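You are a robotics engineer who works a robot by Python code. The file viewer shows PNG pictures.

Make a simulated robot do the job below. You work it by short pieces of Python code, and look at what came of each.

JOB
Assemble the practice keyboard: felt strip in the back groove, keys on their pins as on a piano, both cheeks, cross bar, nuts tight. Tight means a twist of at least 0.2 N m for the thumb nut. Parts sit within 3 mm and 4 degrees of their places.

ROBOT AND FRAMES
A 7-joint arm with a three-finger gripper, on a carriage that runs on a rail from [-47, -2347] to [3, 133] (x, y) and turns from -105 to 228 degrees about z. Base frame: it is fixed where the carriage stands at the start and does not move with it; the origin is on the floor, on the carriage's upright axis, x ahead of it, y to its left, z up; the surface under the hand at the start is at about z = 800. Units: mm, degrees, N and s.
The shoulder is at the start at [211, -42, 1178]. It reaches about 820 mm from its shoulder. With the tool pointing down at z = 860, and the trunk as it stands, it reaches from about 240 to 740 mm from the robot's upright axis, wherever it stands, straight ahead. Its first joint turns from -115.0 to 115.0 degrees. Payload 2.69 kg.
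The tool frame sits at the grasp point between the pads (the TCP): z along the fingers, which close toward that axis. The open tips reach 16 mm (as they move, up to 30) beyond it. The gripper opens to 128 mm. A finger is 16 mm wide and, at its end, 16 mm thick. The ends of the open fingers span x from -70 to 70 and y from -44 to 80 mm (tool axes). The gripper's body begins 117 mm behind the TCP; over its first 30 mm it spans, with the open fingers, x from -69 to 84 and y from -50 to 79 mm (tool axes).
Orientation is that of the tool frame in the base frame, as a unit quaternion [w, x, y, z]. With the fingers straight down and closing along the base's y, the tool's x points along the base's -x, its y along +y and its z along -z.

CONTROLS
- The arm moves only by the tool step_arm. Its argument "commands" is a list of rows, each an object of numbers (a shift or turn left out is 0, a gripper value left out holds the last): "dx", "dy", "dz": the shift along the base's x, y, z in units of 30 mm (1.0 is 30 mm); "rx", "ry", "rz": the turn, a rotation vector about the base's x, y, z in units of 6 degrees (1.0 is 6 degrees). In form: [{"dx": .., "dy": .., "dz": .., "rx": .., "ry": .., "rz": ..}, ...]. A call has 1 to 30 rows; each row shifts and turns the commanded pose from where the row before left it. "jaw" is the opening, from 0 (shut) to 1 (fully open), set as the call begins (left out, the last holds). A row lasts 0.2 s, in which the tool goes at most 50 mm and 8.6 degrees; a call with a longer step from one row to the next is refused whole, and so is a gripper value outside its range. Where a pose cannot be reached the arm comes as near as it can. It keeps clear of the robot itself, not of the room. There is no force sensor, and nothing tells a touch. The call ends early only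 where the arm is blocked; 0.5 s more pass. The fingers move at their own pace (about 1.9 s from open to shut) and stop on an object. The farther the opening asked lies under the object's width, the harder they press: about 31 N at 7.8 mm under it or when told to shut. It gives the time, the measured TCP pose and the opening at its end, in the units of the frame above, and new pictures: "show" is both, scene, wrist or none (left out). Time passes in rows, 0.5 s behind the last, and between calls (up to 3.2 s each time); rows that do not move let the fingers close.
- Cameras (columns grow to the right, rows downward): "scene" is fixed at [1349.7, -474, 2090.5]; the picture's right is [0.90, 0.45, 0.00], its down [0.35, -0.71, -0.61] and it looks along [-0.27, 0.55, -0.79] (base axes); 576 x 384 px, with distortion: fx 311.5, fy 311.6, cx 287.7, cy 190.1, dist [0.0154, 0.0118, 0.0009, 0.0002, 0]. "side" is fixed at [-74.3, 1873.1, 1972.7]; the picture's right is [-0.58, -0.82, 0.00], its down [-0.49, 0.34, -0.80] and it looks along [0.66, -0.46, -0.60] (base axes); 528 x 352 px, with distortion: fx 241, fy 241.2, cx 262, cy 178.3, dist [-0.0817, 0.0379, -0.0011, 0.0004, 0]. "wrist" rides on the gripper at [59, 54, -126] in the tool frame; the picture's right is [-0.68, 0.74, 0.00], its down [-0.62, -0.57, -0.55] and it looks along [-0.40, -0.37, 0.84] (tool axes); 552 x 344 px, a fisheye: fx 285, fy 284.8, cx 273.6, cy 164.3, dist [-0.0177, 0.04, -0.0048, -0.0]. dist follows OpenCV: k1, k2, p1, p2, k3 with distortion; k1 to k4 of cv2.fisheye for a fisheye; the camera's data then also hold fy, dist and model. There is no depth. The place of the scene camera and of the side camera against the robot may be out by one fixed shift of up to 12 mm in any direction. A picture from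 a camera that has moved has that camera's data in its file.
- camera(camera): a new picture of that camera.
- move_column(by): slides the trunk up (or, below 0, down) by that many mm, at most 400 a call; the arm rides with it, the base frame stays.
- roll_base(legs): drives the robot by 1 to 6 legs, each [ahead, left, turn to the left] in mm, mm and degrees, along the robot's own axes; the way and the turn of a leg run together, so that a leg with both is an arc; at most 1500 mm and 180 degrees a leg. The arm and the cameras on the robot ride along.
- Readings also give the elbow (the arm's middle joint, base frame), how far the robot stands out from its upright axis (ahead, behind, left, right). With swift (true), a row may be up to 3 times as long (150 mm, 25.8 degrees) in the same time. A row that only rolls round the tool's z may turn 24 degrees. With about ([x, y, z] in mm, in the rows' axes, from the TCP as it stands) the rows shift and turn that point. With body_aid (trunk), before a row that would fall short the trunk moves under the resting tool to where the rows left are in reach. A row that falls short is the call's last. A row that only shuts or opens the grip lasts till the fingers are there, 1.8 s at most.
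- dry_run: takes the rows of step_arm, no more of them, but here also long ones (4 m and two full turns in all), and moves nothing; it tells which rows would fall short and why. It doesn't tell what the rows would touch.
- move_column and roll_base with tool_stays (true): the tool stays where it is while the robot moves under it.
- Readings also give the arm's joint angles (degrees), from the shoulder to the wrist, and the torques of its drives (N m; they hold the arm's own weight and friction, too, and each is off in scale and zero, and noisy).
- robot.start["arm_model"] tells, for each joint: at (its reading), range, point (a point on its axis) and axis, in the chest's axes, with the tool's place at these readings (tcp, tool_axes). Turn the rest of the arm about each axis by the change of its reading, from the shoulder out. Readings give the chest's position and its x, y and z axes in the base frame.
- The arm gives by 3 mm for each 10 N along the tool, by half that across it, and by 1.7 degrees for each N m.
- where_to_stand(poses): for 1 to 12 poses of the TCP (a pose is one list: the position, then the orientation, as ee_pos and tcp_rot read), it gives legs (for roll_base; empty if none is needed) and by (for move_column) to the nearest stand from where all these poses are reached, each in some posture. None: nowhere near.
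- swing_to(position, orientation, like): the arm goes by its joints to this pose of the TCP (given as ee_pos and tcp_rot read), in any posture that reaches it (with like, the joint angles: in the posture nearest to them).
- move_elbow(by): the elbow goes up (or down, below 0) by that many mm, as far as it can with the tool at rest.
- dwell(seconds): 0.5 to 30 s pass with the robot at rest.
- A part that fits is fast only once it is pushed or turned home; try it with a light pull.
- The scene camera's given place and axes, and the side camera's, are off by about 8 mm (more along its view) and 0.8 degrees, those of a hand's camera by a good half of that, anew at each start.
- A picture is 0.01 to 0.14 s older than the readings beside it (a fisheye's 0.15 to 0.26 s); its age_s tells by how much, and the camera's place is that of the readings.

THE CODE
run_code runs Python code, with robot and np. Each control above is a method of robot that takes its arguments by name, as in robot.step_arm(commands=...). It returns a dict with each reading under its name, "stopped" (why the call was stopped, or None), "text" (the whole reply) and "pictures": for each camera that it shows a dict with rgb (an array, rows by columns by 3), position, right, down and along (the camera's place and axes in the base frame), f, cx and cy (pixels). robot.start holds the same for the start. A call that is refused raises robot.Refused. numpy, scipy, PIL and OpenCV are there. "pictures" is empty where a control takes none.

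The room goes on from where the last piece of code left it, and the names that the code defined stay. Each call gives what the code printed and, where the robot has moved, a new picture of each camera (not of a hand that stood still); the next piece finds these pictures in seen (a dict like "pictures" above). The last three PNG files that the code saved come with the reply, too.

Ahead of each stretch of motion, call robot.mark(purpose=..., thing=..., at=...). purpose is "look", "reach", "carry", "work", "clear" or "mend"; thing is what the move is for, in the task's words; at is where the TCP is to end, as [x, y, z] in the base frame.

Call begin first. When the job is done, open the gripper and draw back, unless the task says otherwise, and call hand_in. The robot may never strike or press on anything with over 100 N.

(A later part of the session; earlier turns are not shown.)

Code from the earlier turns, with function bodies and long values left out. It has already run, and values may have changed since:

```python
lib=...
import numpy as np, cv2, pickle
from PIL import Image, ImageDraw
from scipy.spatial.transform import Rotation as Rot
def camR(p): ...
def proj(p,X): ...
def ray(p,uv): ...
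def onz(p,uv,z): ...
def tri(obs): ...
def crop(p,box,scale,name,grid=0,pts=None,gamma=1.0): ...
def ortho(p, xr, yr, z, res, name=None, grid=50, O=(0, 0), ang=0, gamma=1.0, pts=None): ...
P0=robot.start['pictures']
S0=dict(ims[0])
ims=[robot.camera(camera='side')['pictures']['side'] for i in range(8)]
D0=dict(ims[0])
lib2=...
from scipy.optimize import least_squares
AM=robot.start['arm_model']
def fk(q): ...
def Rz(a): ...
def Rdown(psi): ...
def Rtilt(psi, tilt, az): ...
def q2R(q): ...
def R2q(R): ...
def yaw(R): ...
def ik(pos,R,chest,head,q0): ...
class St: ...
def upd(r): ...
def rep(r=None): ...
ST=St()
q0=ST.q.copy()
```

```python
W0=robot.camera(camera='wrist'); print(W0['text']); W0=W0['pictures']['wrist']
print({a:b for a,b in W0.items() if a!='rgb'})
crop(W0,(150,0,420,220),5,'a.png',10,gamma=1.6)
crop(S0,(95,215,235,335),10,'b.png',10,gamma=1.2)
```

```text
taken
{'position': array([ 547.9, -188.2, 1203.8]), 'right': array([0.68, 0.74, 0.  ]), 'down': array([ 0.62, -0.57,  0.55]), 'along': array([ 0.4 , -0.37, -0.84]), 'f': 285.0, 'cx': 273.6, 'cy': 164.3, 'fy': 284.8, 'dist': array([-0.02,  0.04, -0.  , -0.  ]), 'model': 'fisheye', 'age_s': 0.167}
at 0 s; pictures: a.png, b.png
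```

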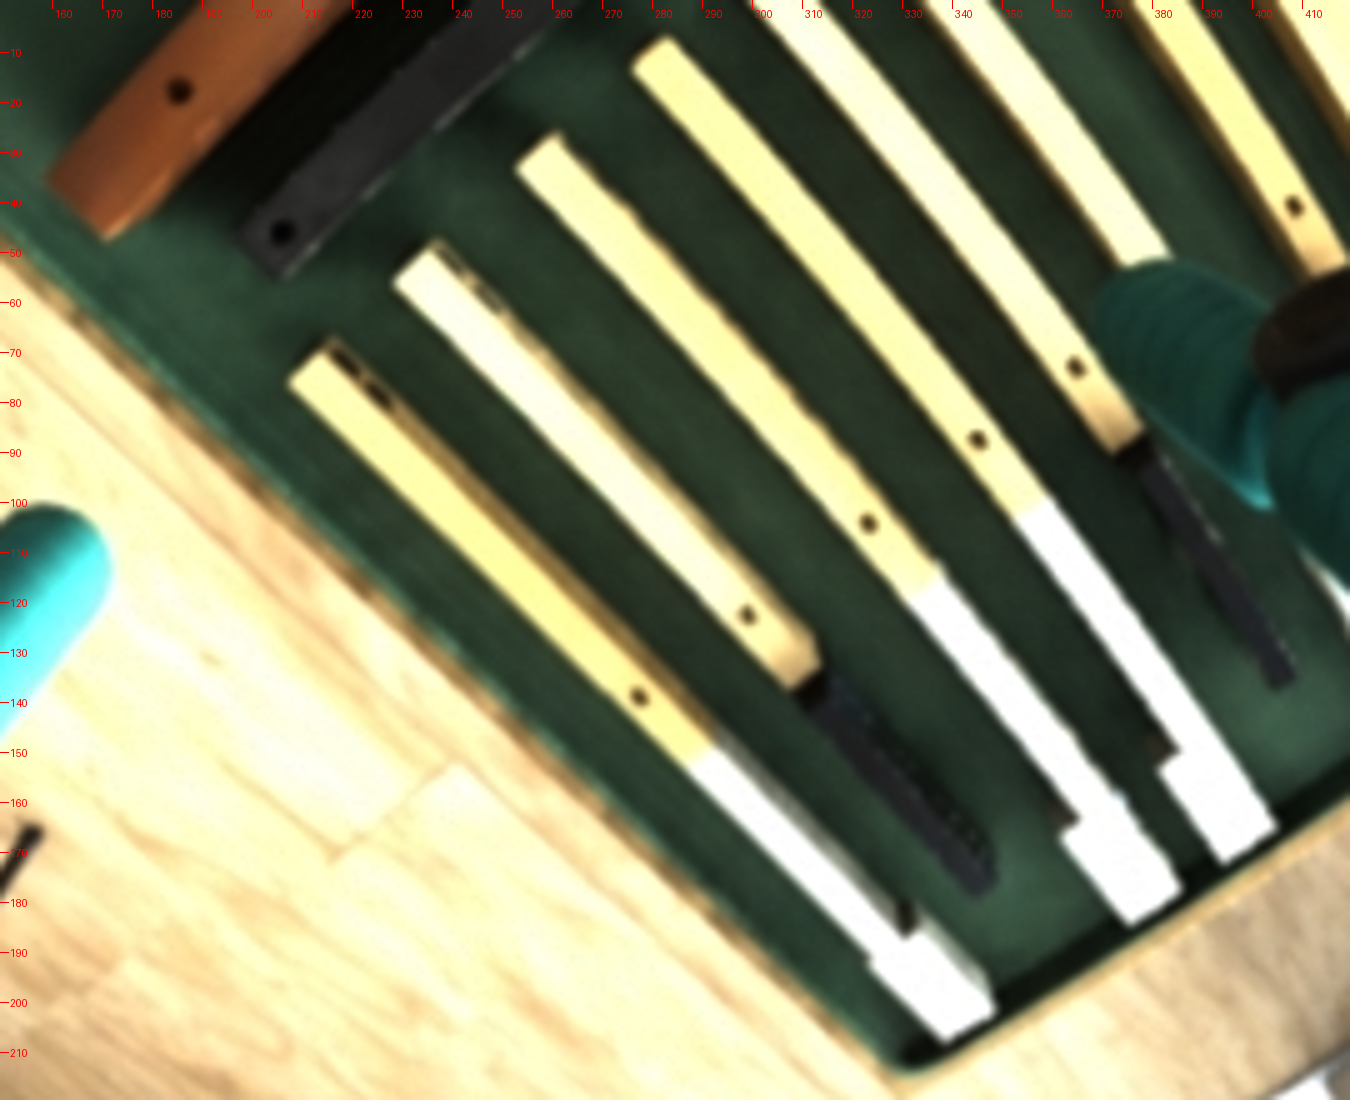

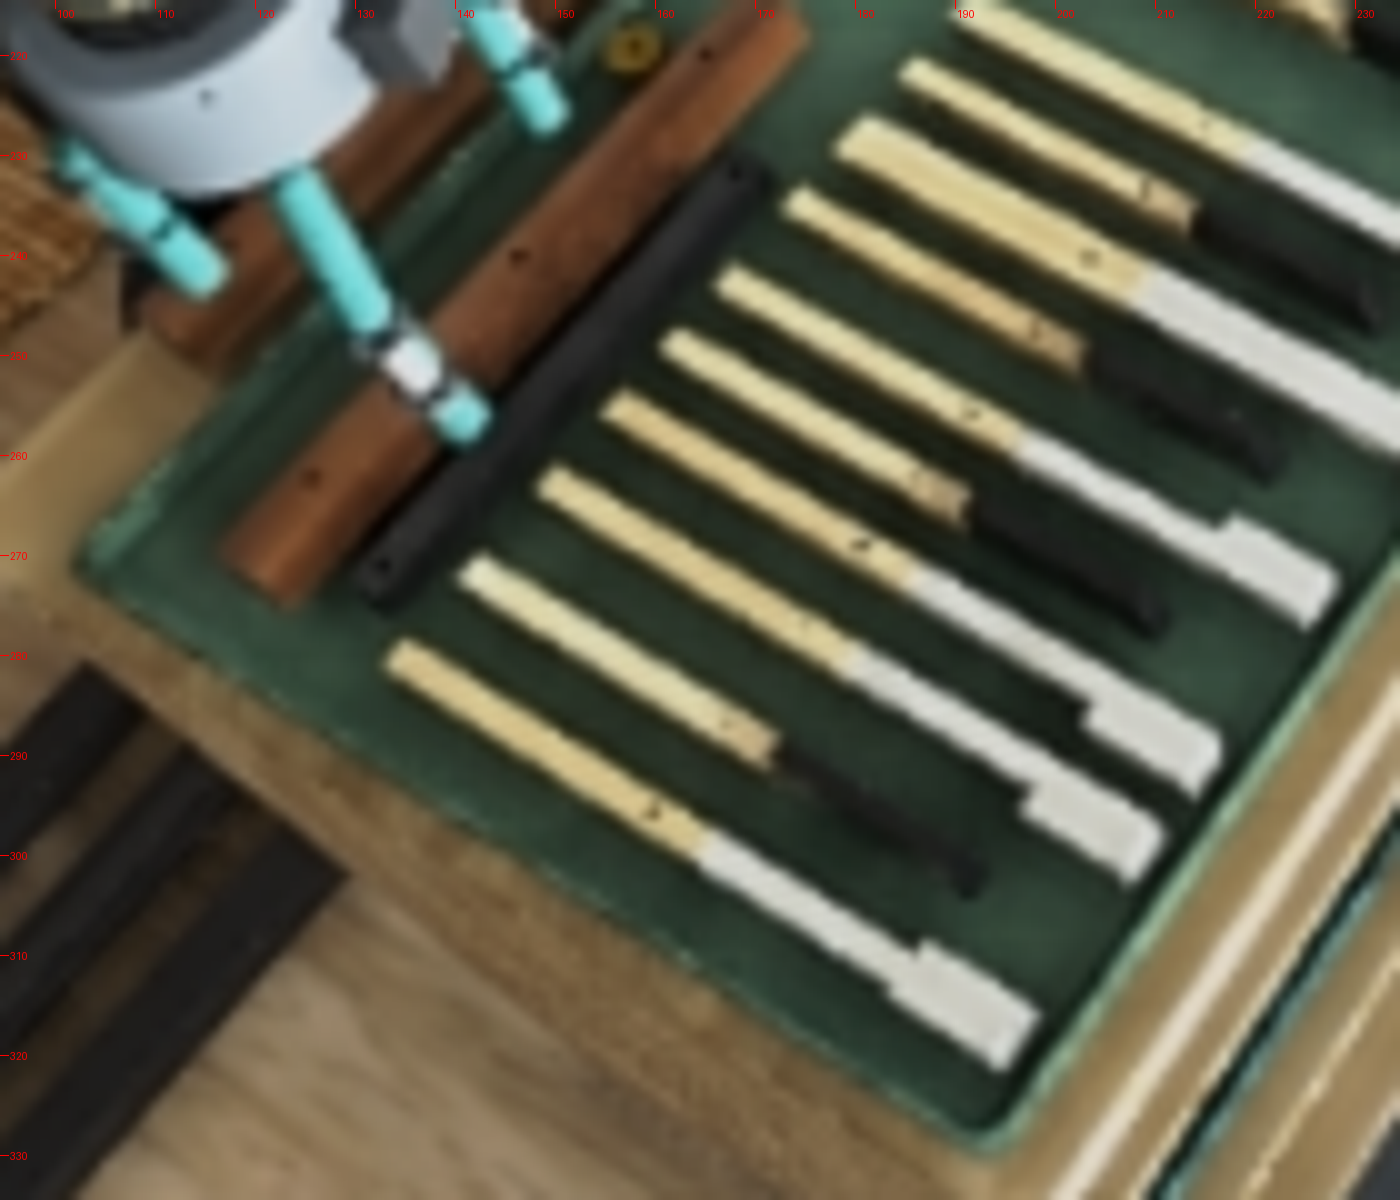

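```python
lib3 = r'''
from scipy.spatial.transform import Slerp
LOG=globals().get('LOG',{})
def snap(name=None,n=3,cam='wrist'):
    ims=[robot.camera(camera=cam)['pictures'][cam] for i in range(n)]
    p=dict(ims[-1]); p['rgb']=np.mean([i['rgb'] for i in ims],0).round().astype(np.uint8)
    p['tcp']=ST.p.copy(); p['R']=ST.R.copy(); p['w']=ST.w; p['q']=ST.q.copy(); p['base']=ST.r['robot x, y, heading']
    if name:
        LOG[name]=p; pickle.dump(p,open('pic_%s.pkl'%name,'wb'))
    return p
def rows_between(poses):
    rows=[]
    for (p0,R0),(p1,R1) in zip(poses[:-1],poses[1:]):
        d=(np.asarray(p1)-np.asarray(p0))/30; w=np.degrees(Rot.from_matrix(R1@R0.T).as_rotvec())/6
        rows.append(dict(dx=float(d[0]),dy=float(d[1]),dz=float(d[2]),rx=float(w[0]),ry=float(w[1]),rz=float(w[2])))
    return rows
def plan(way,v=40,wv=8,start=None,ease=True,blend=True):
    # way: list of (p,R); v mm per row, wv deg per row
    p0,R0=start if start is not None else (ST.p,ST.R)
    Ps=[np.array(p0,float)]; Rs=[R0]
    for p,R in way:
        Ps.append(np.array(p,float)); Rs.append(Rs[-1] if R is None else R)
    L=[max(np.linalg.norm(b-a)/v,np.degrees(Rot.from_matrix(Rb@Ra.T).magnitude())/wv,1e-4) for a,b,Ra,Rb in zip(Ps[:-1],Ps[1:],Rs[:-1],Rs[1:])]
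    T=np.r_[0,np.cumsum(L)]; tot=T[-1]
    if ease and tot>1.5:
        n=int(np.ceil(tot+1.2)); wts=np.ones(n); wts[0]=.55; wts[-1]=.35
        if n>3: wts[-2]=.8
        while tot/wts.sum()>1.0:
            wts=np.insert(wts,1,1.0)
    else: wts=np.ones(max(1,int(np.ceil(tot))))
    ts=np.r_[0,np.cumsum(wts)]/wts.sum()*tot; ts[-1]=tot; ts=np.minimum(ts,tot)
    sl=Slerp(T,Rot.from_matrix(Rs)); Ps=np.array(Ps)
    return [(np.array([np.interp(t,T,Ps[:,k]) for k in range(3)]),sl(t).as_matrix()) for t in ts]
def run(poses,jaw=None,hold=0,dry=False,quiet=False,**kw):
    rows=rows_between(poses)+[dict(dx=0.)]*hold
    if dry:
        print(len(rows),'rows:',robot.dry_run(commands=rows[:30])['text']); return
    for i in range(0,len(rows),30):
        a=dict(commands=rows[i:i+30],**kw)
        if jaw is not None: a['jaw']=float(jaw)
        r=upd(robot.step_arm(**a))
        if r['stopped']: break
    if not quiet or r['stopped']:
        rep(r); print('   err',ST.p-poses[-1][0],np.degrees(Rot.from_matrix(ST.R@poses[-1][1].T).as_rotvec()))
    if r['stopped']: print(r['text'])
    return r
def go(way,v=40,wv=8,jaw=None,hold=0,dry=False,quiet=False,**kw):
    return run(plan(way,v,wv),jaw,hold,dry,quiet,**kw)
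def grip(j,n=1):
    r=upd(robot.step_arm(commands=[dict(dx=0.)]*n,jaw=float(j))); rep(r); return r
'''
open('lib3.py','w').write(lib3); exec(lib3)
snap('s0')
robot.mark(purpose='reach',thing='keyboard base',at=[630,478,900])
r=upd(robot.roll_base(legs=[[2.6,130.2,0]])); print(r['text'])
snap('s1')
r=upd(robot.roll_base(legs=[[0,0,30]])); print(r['text'])
snap('s2')
crop(LOG['s1'],(0,0,552,344),2.4,'a.png',50,gamma=1.3)
crop(LOG['s2'],(0,0,552,344),2.4,'b.png',50,gamma=1.3)
```

```text
time_s: 1.6
ee_pos: [609.6, -112.2, 1078.3]
tcp_rot: [0.0, 0.0, 1.0, 0.0]
grip_width: 128.2
joint angles: [15.5, 11.4, 39.9, 68.0, -24.8, 85.6, -51.8]
joint torques: [-0.79, 1.92, -16.32, -6.2, -0.2, -0.26, -0.09]
elbow: [400.8, -5.2, 1395.4]
trunk travel left (down, up): [-815.0, 175.0]
robot x, y, heading: [4.1, 129.6, 0.0]
stands out: [687.0, 219.0, 225.0, 2689.0]
chest position: [1.6, 130.7, 1197.9]
chest axes: [[1.0, 0.0002, 0.0], [-0.0002, 1.0, -0.0009], [0.0, 0.0009, 1.0]]
time_s: 3.3
ee_pos: [650.2, 214.9, 1076.5]
tcp_rot: [-0.001, -0.253, 0.967, -0.004]
grip_width: 128.2
joint angles: [15.4, 11.4, 39.9, 68.0, -25.1, 85.6, -51.5]
joint torques: [-0.15, 2.45, -16.48, -6.31, -0.04, -0.26, -0.14]
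elbow: [414.7, 206.5, 1395.0]
trunk travel left (down, up): [-815.0, 175.0]
robot x, y, heading: [2.4, 130.3, 29.0]
stands out: [687.0, 1466.0, 246.0, 2378.0]
chest position: [1.4, 130.5, 1197.9]
chest axes: [[0.8722, 0.4892, 0.0], [-0.4892, 0.8722, -0.0007], [-0.0003, 0.0006, 1.0]]
at 3 s; pictures: scene, wrist, side, a.png, b.png
```

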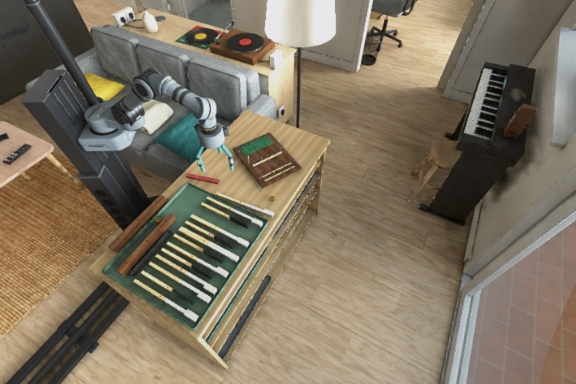

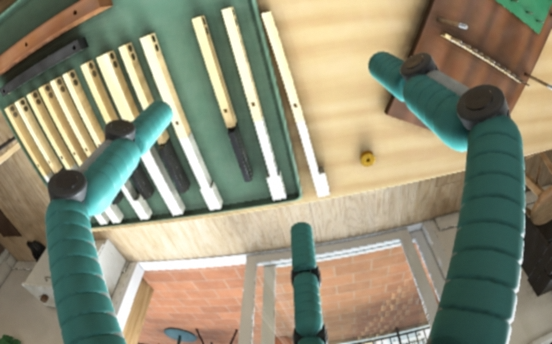

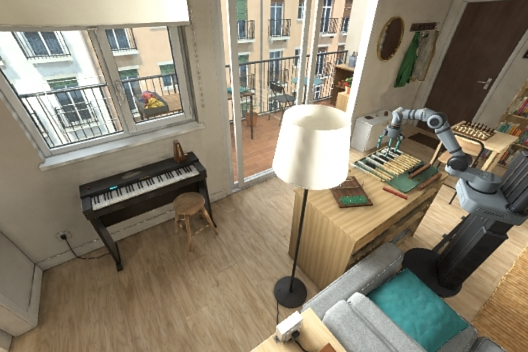

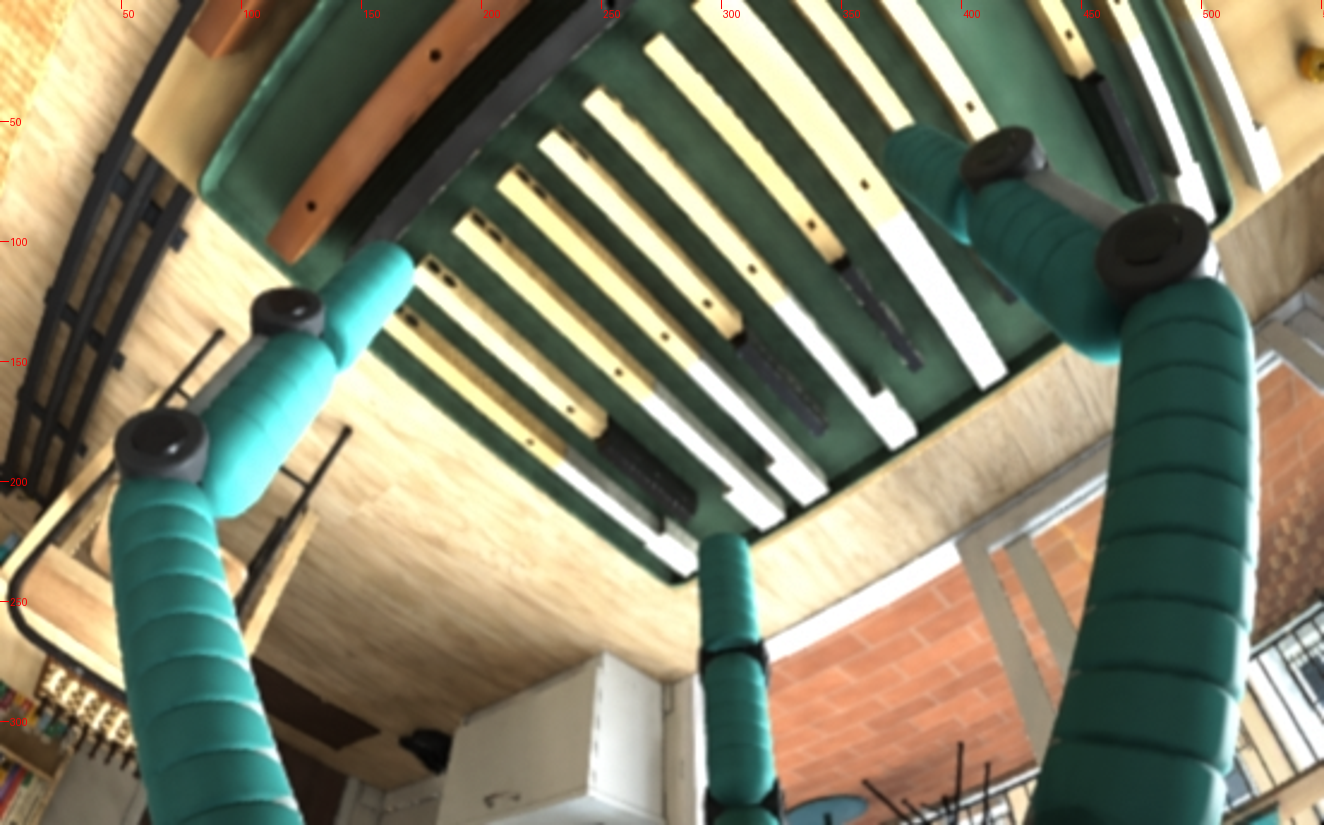

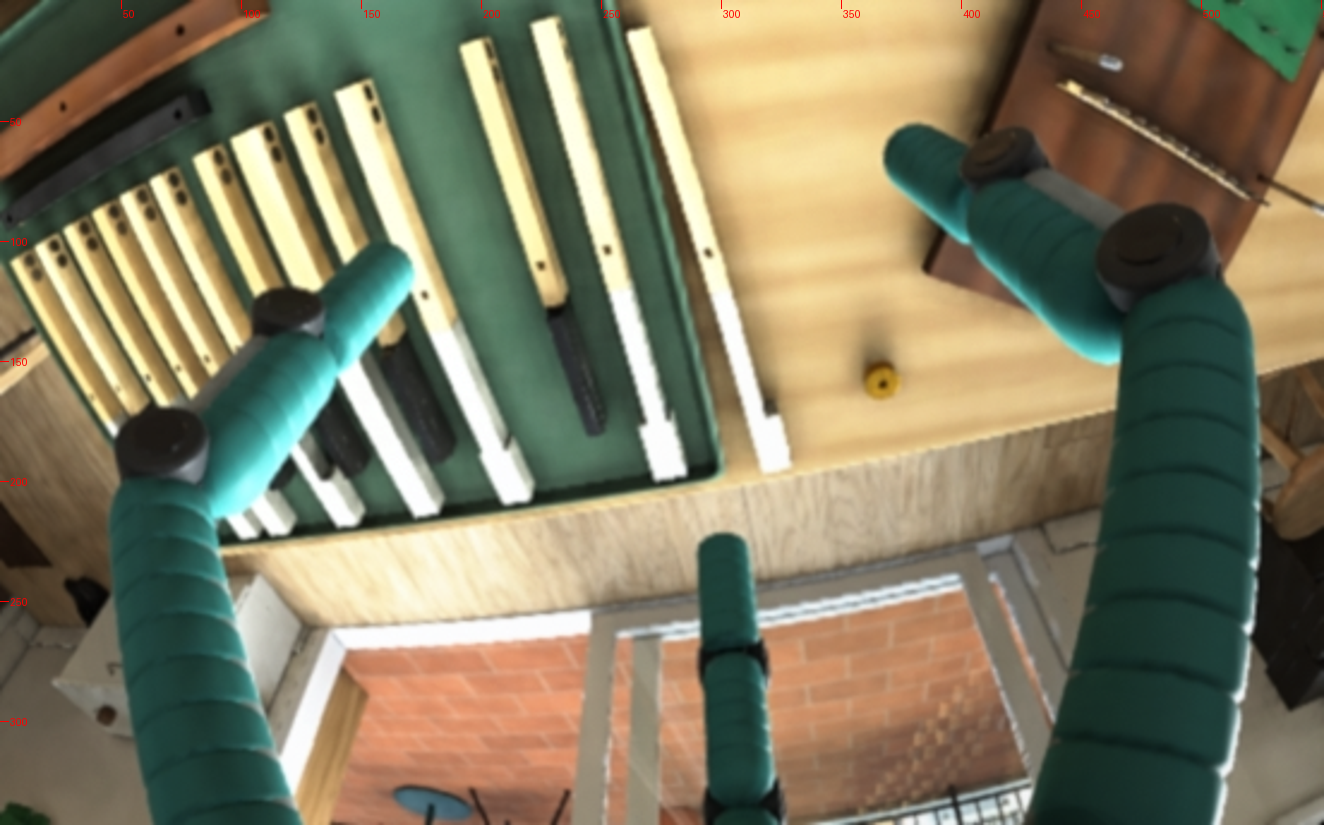

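```python
lib4=r'''
from scipy import ndimage as ndi
def blob(p,uv,r=4,dark=True,ch=None):
    g=p['rgb'].astype(float); g=g.mean(2) if ch is None else g[...,ch]
    if not dark: g=255-g
    u,v=int(round(uv[0])),int(round(uv[1]))
    gs=ndi.gaussian_filter(g,0.8)
    v0,u0=max(v-2,0),max(u-2,0)
    w=gs[v0:v+3,u0:u+3]; k=np.unravel_index(w.argmin(),w.shape); u=u0+k[1]; v=v0+k[0]
    v0,u0=max(v-r,0),max(u-r,0)
    w=g[v0:v+r+1,u0:u+r+1]; Y,X=np.mgrid[v0:v0+w.shape[0],u0:u0+w.shape[1]]
    m=np.hypot(X-u,Y-v)<=r
    bg=np.percentile(w[m],70); lo=g[v,u]
    a=np.clip((bg-w)-0.3*(bg-lo),0,None)*m
    lab,_=ndi.label(a>0); a=a*(lab==lab[v-v0,u-u0])
    return np.array([(a*X).sum()/a.sum(),(a*Y).sum()/a.sum()])
'''
open('lib4.py','w').write(lib4); exec(lib4)
H={ 'k0':{'s0':(277.5,139),'s1':(220.5,183.5)},
 'k1':{'s0':(299,122.5),'s1':(237.5,170.3)},
 'k2':{'s0':(323,104),'s1':(257.5,154.5)},
 'k3':{'s0':(345,87.5),'s1':(276.8,140)},
 'k4':{'s0':(364.5,73),'s1':(294.3,126)},
 'k5':{'s1':(313,111.5)},
 'k6':{'s0':(408.3,41),'s1':(337.8,93.5)},
 'k7':{'s0':(429.5,25.6),'s1':(360,76.5)},
 'k9':{'s1':(403.7,44),'s2':(176.5,122.7)},
 'k10':{'s1':(445,14),'s2':(224.8,110.3)},
 'k11':{'s2':(252.5,103.7)},
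 'k12':{'s2':(294.8,105)},
 'ch1a':{'s0':(185.3,17.7),'s1':(129.3,85.5)},
 'ch1b':{'s1':(180.8,22.5),'s2':(26,44)},
}
for k,d in H.items():
    for n in d: d[n]=blob(LOG[n],d[n],3)
    if len(d)>1: print(k,*tri([(LOG[n],uv) for n,uv in d.items()]))
    else:
        n=list(d)[0]; print(k,onz(LOG[n],d[n],820))
for n in ('s0','s1','s2'): print(LOG[n]['position'],np.round(LOG[n]['R'].T@(LOG[n]['position']-LOG[n]['tcp']),2), (camR(LOG[n])@LOG[n]['R']).round(4).tolist())
crop(LOG['s2'],(400,0,552,120),8,'a.png',10)
ortho(LOG['s2'],(530,930),(-50,380),820,3,'b.png',gamma=1.4)
```

```text
k0 [ 692.63 -312.44  848.77] [array([0.6, 0.3]), array([-0.5, -0.3])]
k1 [ 703.46 -279.3   823.25] [array([ 0.3, -0. ]), array([-0.2,  0. ])]
k2 [ 704.4  -234.34  822.97] [array([0.3, 0.1]), array([-0.3, -0.1])]
k3 [ 705.33 -194.31  822.43] [array([0.3, 0.1]), array([-0.3, -0.2])]
k4 [ 705.57 -159.01  823.43] [array([ 0.2, -0. ]), array([-0.1, -0. ])]
k5 [ 707.61 -124.12  820.  ]
k6 [706.79 -78.49 824.24] [array([0.2, 0.1]), array([-0.1, -0.1])]
k7 [707.02 -38.34 825.14] [array([ 0.1, -0. ]), array([-0., -0.])]
k9 [711.32  45.17 814.13] [array([-0.6, -1. ]), array([0.2, 1.1])]
k10 [711.56 127.16 816.  ] [array([-0.8, -1.2]), array([0.2, 1.4])]
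k11 [708.1  170.61 820.  ]
k12 [723.61 228.89 820.  ]
ch1a [ 486.66 -282.08  838.95] [array([0.5, 0.2]), array([-0.4, -0.2])]
ch1b [ 487.67 -165.01  827.56] [array([0.4, 0.4]), array([-0.2, -0.4])]
[ 547.9 -188.2 1203.8] [  59.    54.5 -125.9] [[-0.676, 0.737, -0.0002], [-0.6162, -0.5654, -0.5484], [-0.4042, -0.3706, 0.8362]]
[ 550.1  -58.4 1203.5] [  59.5   53.8 -125.2] [[-0.675, 0.7378, -0.0001], [-0.6162, -0.5638, -0.5499], [-0.4058, -0.371, 0.8352]]
[ 570.8  235.4 1202.3] [  59.69   55.85 -125.97] [[-0.6771, 0.736, -0.0037], [-0.6138, -0.5673, -0.5489], [-0.4061, -0.3694, 0.8358]]
at 3 s; pictures: a.png, b.png
```

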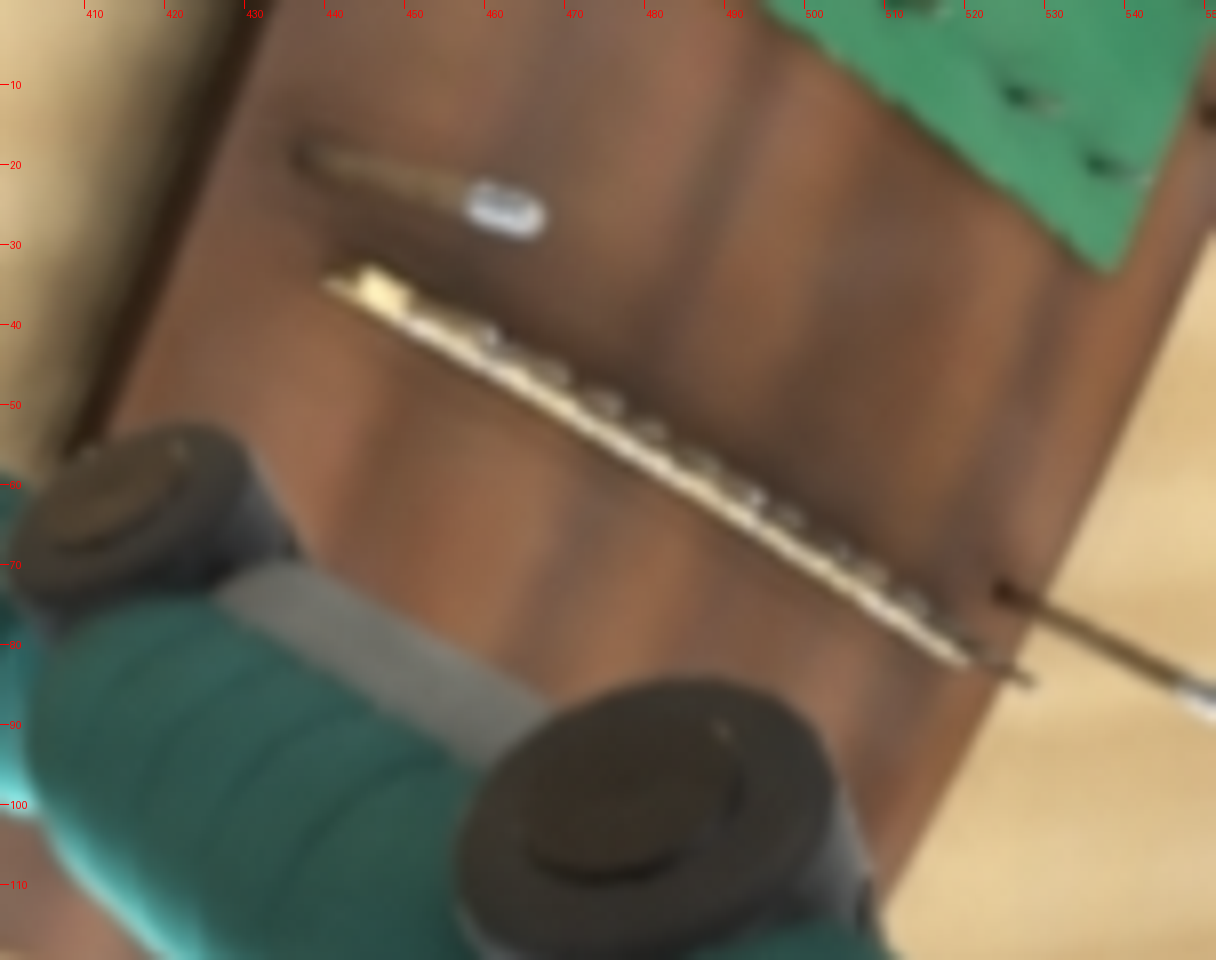

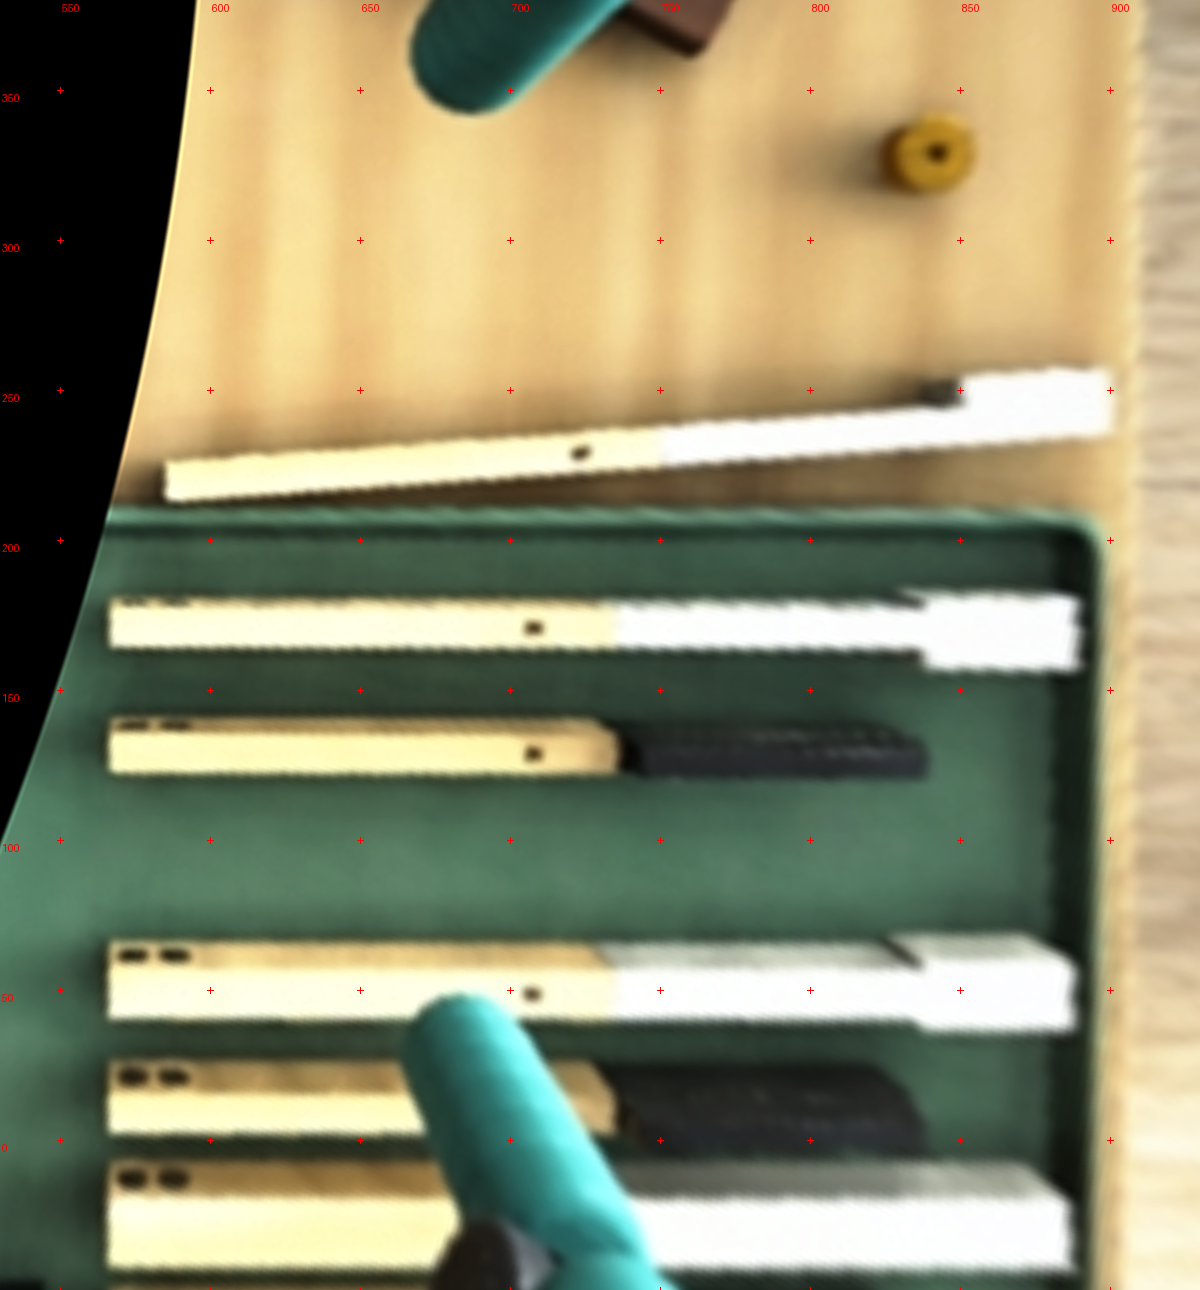

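```python
go([([590,440,975],Rdown(265))],dry=True)
go([([590,440,975],Rdown(265))])
p=snap('b0'); print(p['position'],np.round(p['R'].T@(p['position']-p['tcp']),2))
crop(p,(0,0,552,344),2.6,'a.png',50)
ortho(p,(450,900),(340,780),812,2.8,'b.png')
```

```text
9 rows: every row is in reach
t 5.7 p [591.7, 438.9, 974.8] yaw 265.06 z-axis [-0.31  0.34] w 128.2 stop None
   q [3.2, -1.9, 48.6, 77.1, -16.8, 63.9, -74.7] tq [-1.99, 1.26, -17.24, -5.75, -0.15, -0.2, -0.1] base [2.4, 130.3, 29.0] chest z 1198.4
   err [ 1.7 -1.1 -0.2] [0.34 0.31 0.06]
[ 532.8  383.7 1100.5] [  59.39   54.66 -125.7 ]
at 6 s; pictures: scene, wrist, side, a.png, b.png
```

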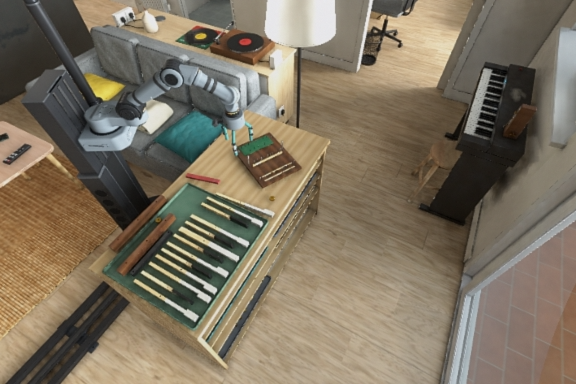

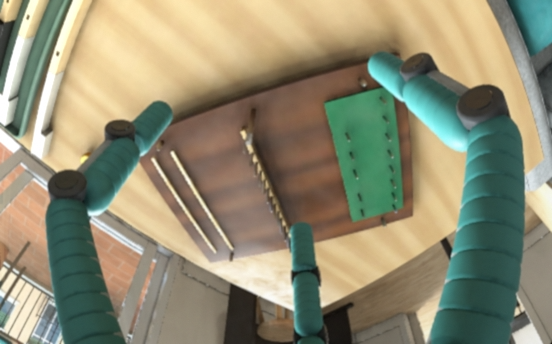

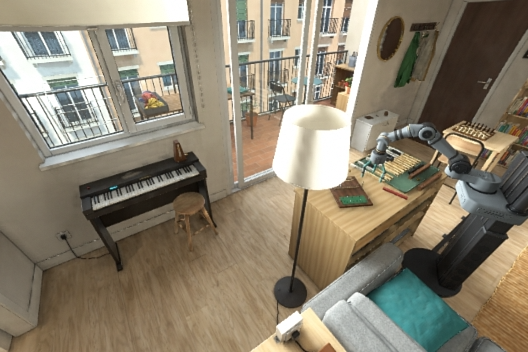

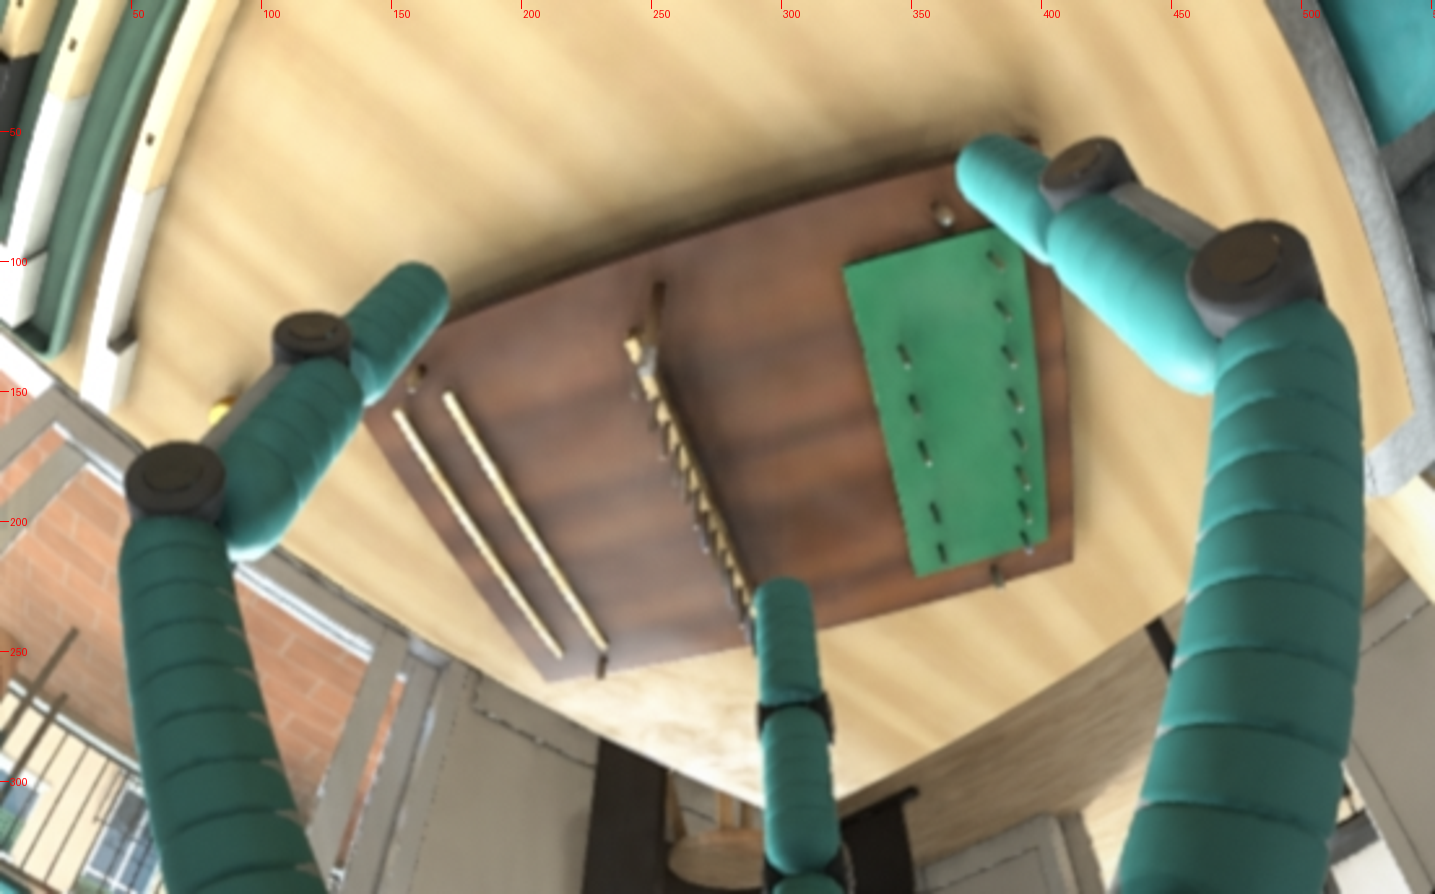

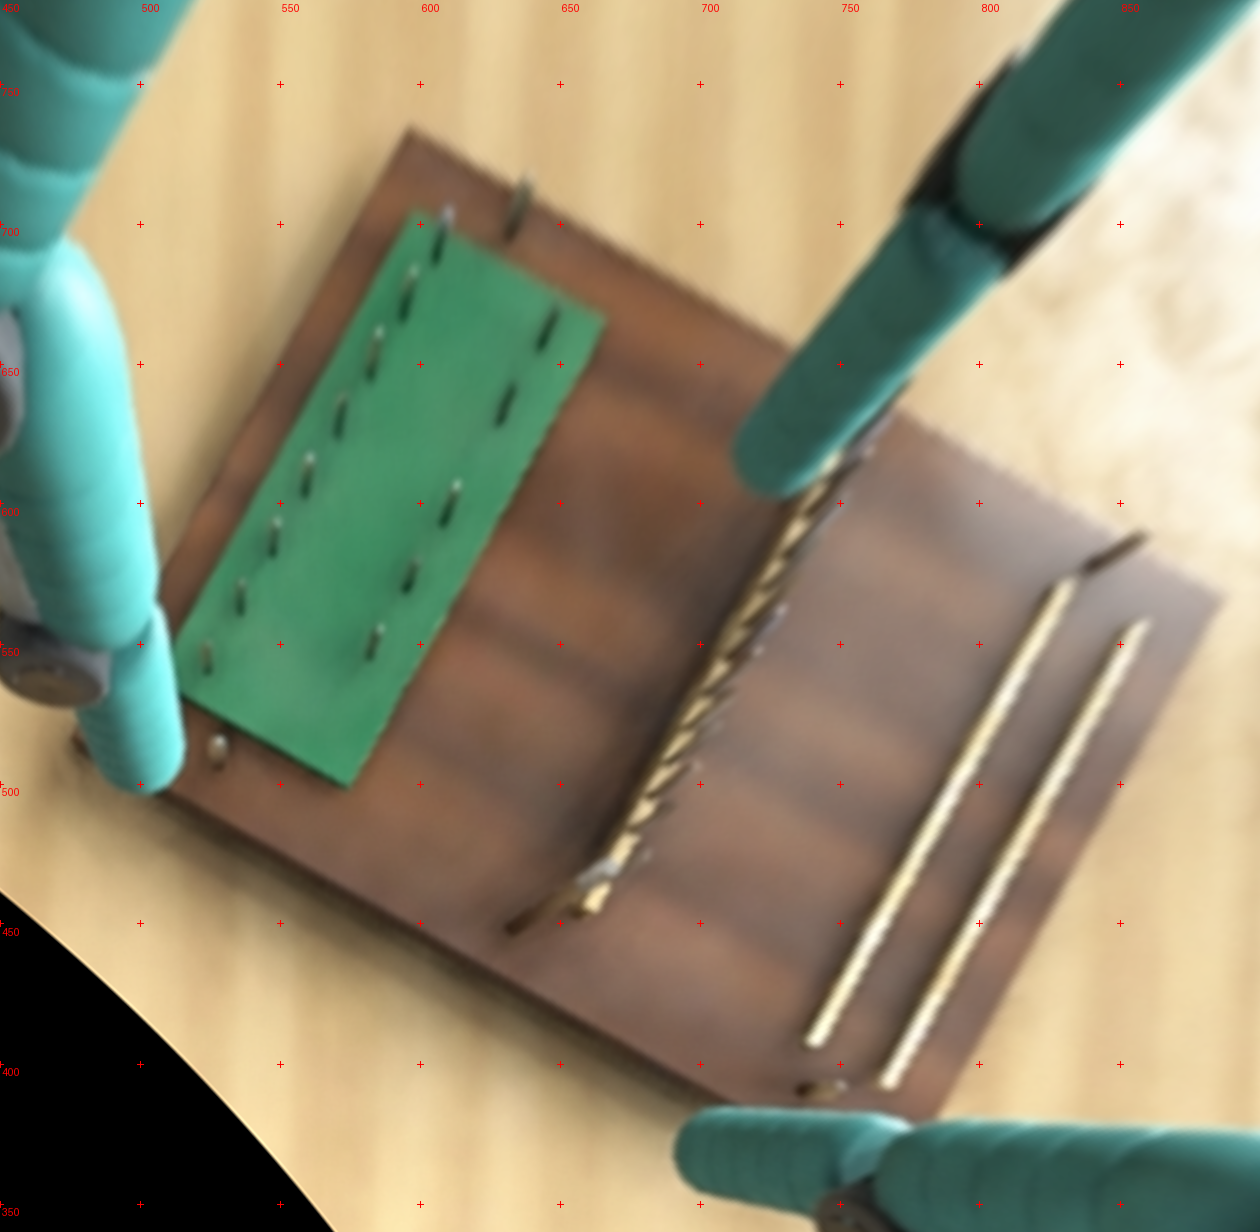

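```python
p=LOG['b0']
crop(p,(215,95,315,255),7,'a.png',10)
crop(p,(315,50,425,235),6,'b.png',10)
crop(p,(135,125,245,270),8,'c.png',10)
```

```text
at 6 s; pictures: a.png, b.png, c.png
```

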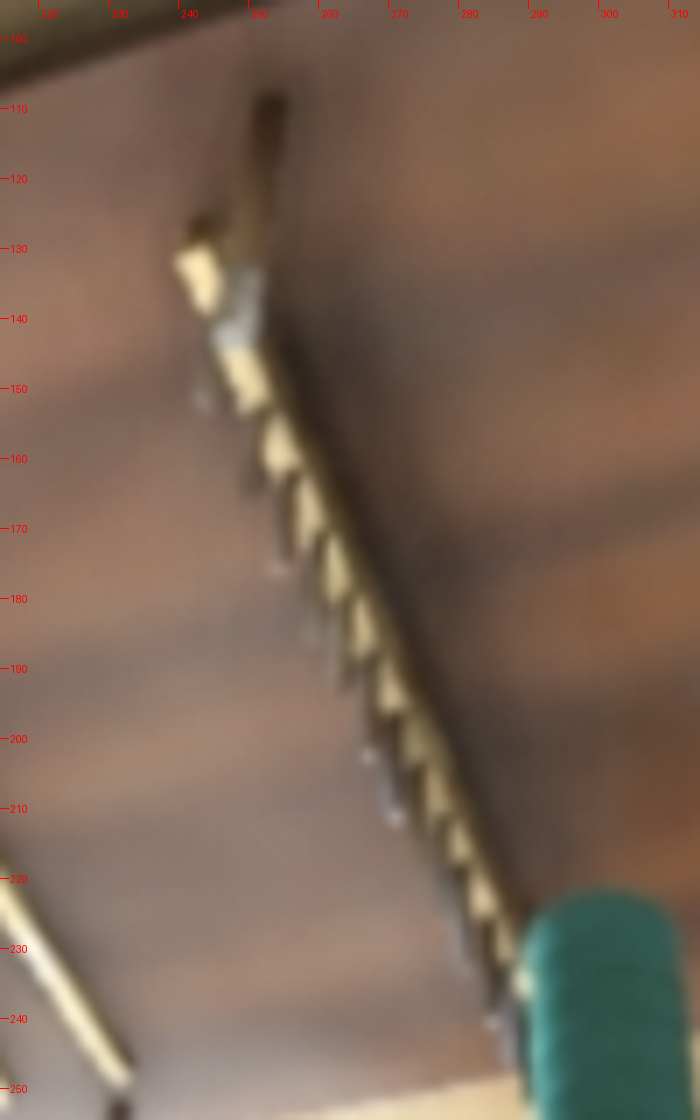

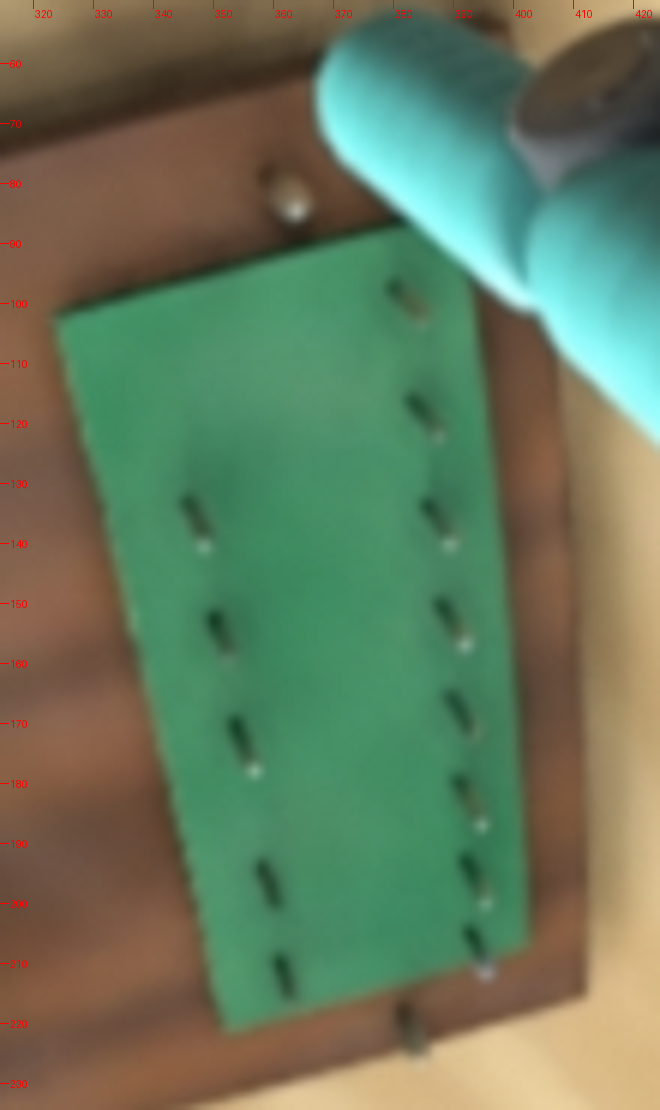

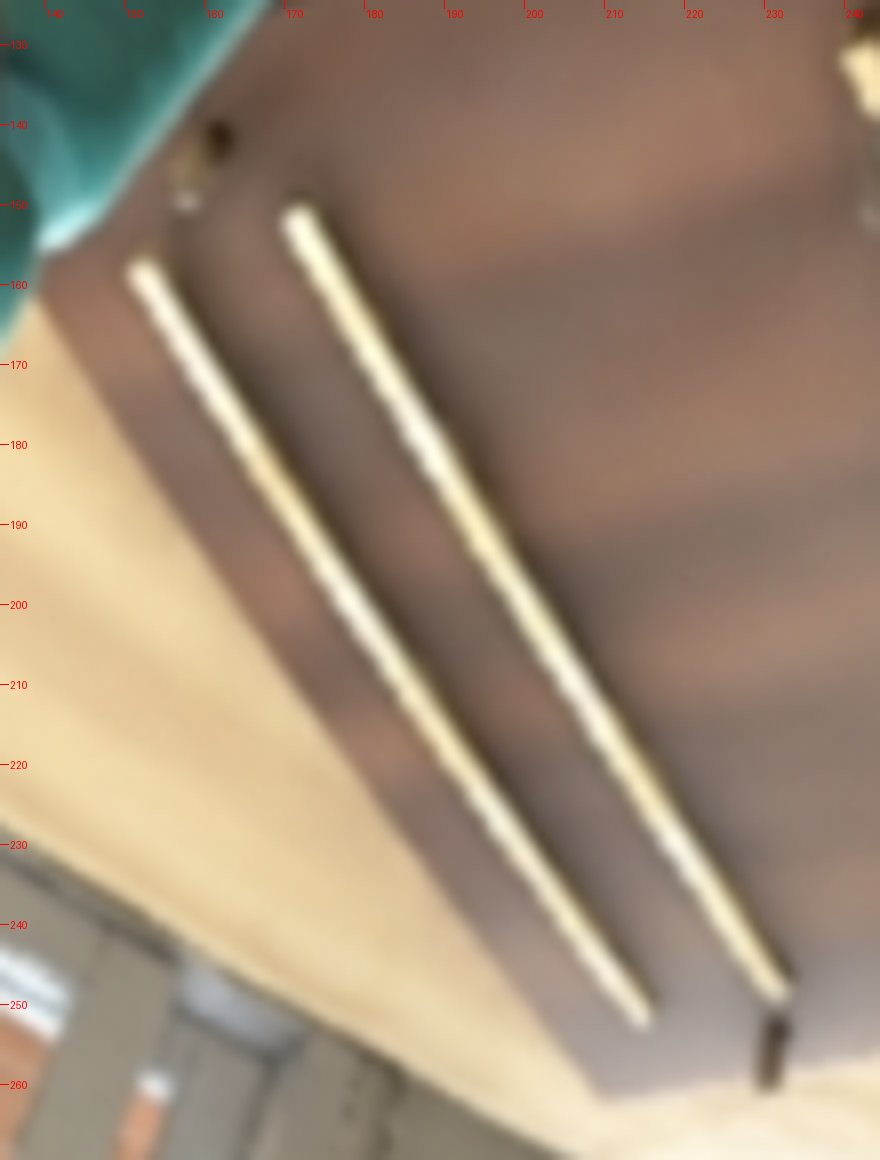

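```python
s2,b0=LOG['s2'],LOG['b0']
pairs={'studfoot':((437.5,19.5),(253,109.5)),'studtop':((465,26.5),(248,141)),'rail near top':((444.5,34.5),(242,130.5)),
'felt far back':((538.5,34),(352,222)),'C# foot':((536,19.7),(361,209)),'D# foot':((526,11.2),(358.3,193.5)),
'balpin0 top':((460.5,41.5),(243.7,152)),'k12':((294.8,105),blob(b0,(57,53),3)),'k11':((252.5,103.7),blob(b0,(27,17),3))}
for k,(a,b) in pairs.items(): print(k,*tri([(s2,a),(b0,b)]))
print('scene stud top/foot',tri([(S0,(248,155.5)),(D0,(363,181))]),tri([(S0,(248,155.5)),(b0,(248,141))]))
for uv in [(384,102.5),(387.3,122),(389.3,140),(391.7,157),(393.5,172),(394.7,187),(395.3,200),(395.3,211.5)]:
    print(onz(b0,uv,825))
```

```text
studfoot [623.61 441.7  845.18] [array([-1. , -1.5]), array([-0.7,  2.4])]
studtop [624.12 442.08 908.39] [array([-1.4, -1.6]), array([-0.5,  3.2])]
rail near top [643.41 445.75 855.21] [array([-1. , -1.2]), array([-0.4,  2.1])]
felt far back [649.43 627.31 856.35] [array([-1.9, -1.3]), array([0.4, 2.9])]
C# foot [625.61 610.88 863.86] [array([-1.9, -1.4]), array([0.2, 3.1])]
D# foot [612.99 587.33 864.97] [array([-1.6, -1.4]), array([-0. ,  2.9])]
balpin0 top [648.79 455.07 879.38] [array([-1.2, -1.4]), array([-0.3,  2.6])]
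k12 [715.61 227.94 833.52] [array([-1.2, -1.5]), array([-0.4,  2.3])]
k11 [698.82 172.64 838.83] [array([-1. , -1.3]), array([-0.4,  2. ])]
scene stud top/foot (array([647.54, 454.09, 900.04]), [array([-1.1,  0. ]), array([-0.8, -0.2])]) (array([640.47, 458.64, 881.81]), [array([-1.5,  1.4]), array([ 4.1, 11.4])])
[525.05 541.07 825.  ]
[536.49 562.78 825.  ]
[548.46 583.58 825.  ]
[559.89 605.53 825.  ]
[570.87 626.39 825.  ]
[583.17 648.59 825.  ]
[595.03 669.19 825.  ]
[606.8  688.42 825.  ]
at 6 s; pictures: none, as the robot has not moved
```

```python
NOM=dict(LOG['s0']); 
Rn=np.array([[-0.676, 0.737, 0.0], [-0.6162, -0.5654, -0.5484], [-0.4042, -0.3706, 0.8362]])
u,_,vt=np.linalg.svd(Rn); Rn=u@vt; tn=np.array([59,54.2,-125.8])
def toolcam(rgb,x=np.zeros(6)):
    Rc=Rot.from_rotvec(np.radians(x[3:6])).as_matrix()@Rn
    return dict(rgb=rgb,position=tn+x[:3],right=Rc[0],down=Rc[1],along=Rc[2],f=285.,fy=284.8,cx=273.6,cy=164.3,dist=NOM['dist'],model='fisheye')
def sphere_outline(c,C,r,n=40):
    d=np.array(C)-c['position']; L=np.linalg.norm(d); d/=L
    a=np.cross(d,[0,0,1.]); a/=np.linalg.norm(a); b=np.cross(d,a); t=np.linspace(0,2*np.pi,n,endpoint=False)
    s=r/L
    return proj(c,c['position']+d*np.sqrt(1-s*s)+s*(np.outer(np.cos(t),a)+np.outer(np.sin(t),b)))
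c=toolcam(LOG['b0']['rgb'])
pts=np.vstack([sphere_outline(c,[72*np.cos(np.radians(a)),72*np.sin(np.radians(a)),8],8,16) for a in (90,210,330)])
crop(c,(40,30,520,344),2.8,'a.png',20,pts)
ims=[crop(toolcam(LOG[n]['rgb']),b,8,None,10,pts) for n,b in (('b0',(125,90,185,160)),('s0',(270,212,330,282)),('b0',(360,40,420,110)))]
Image.fromarray(np.hstack([np.array(i) for i in ims])).save('b.png')
```

```text
at 6 s; pictures: a.png, b.png
```

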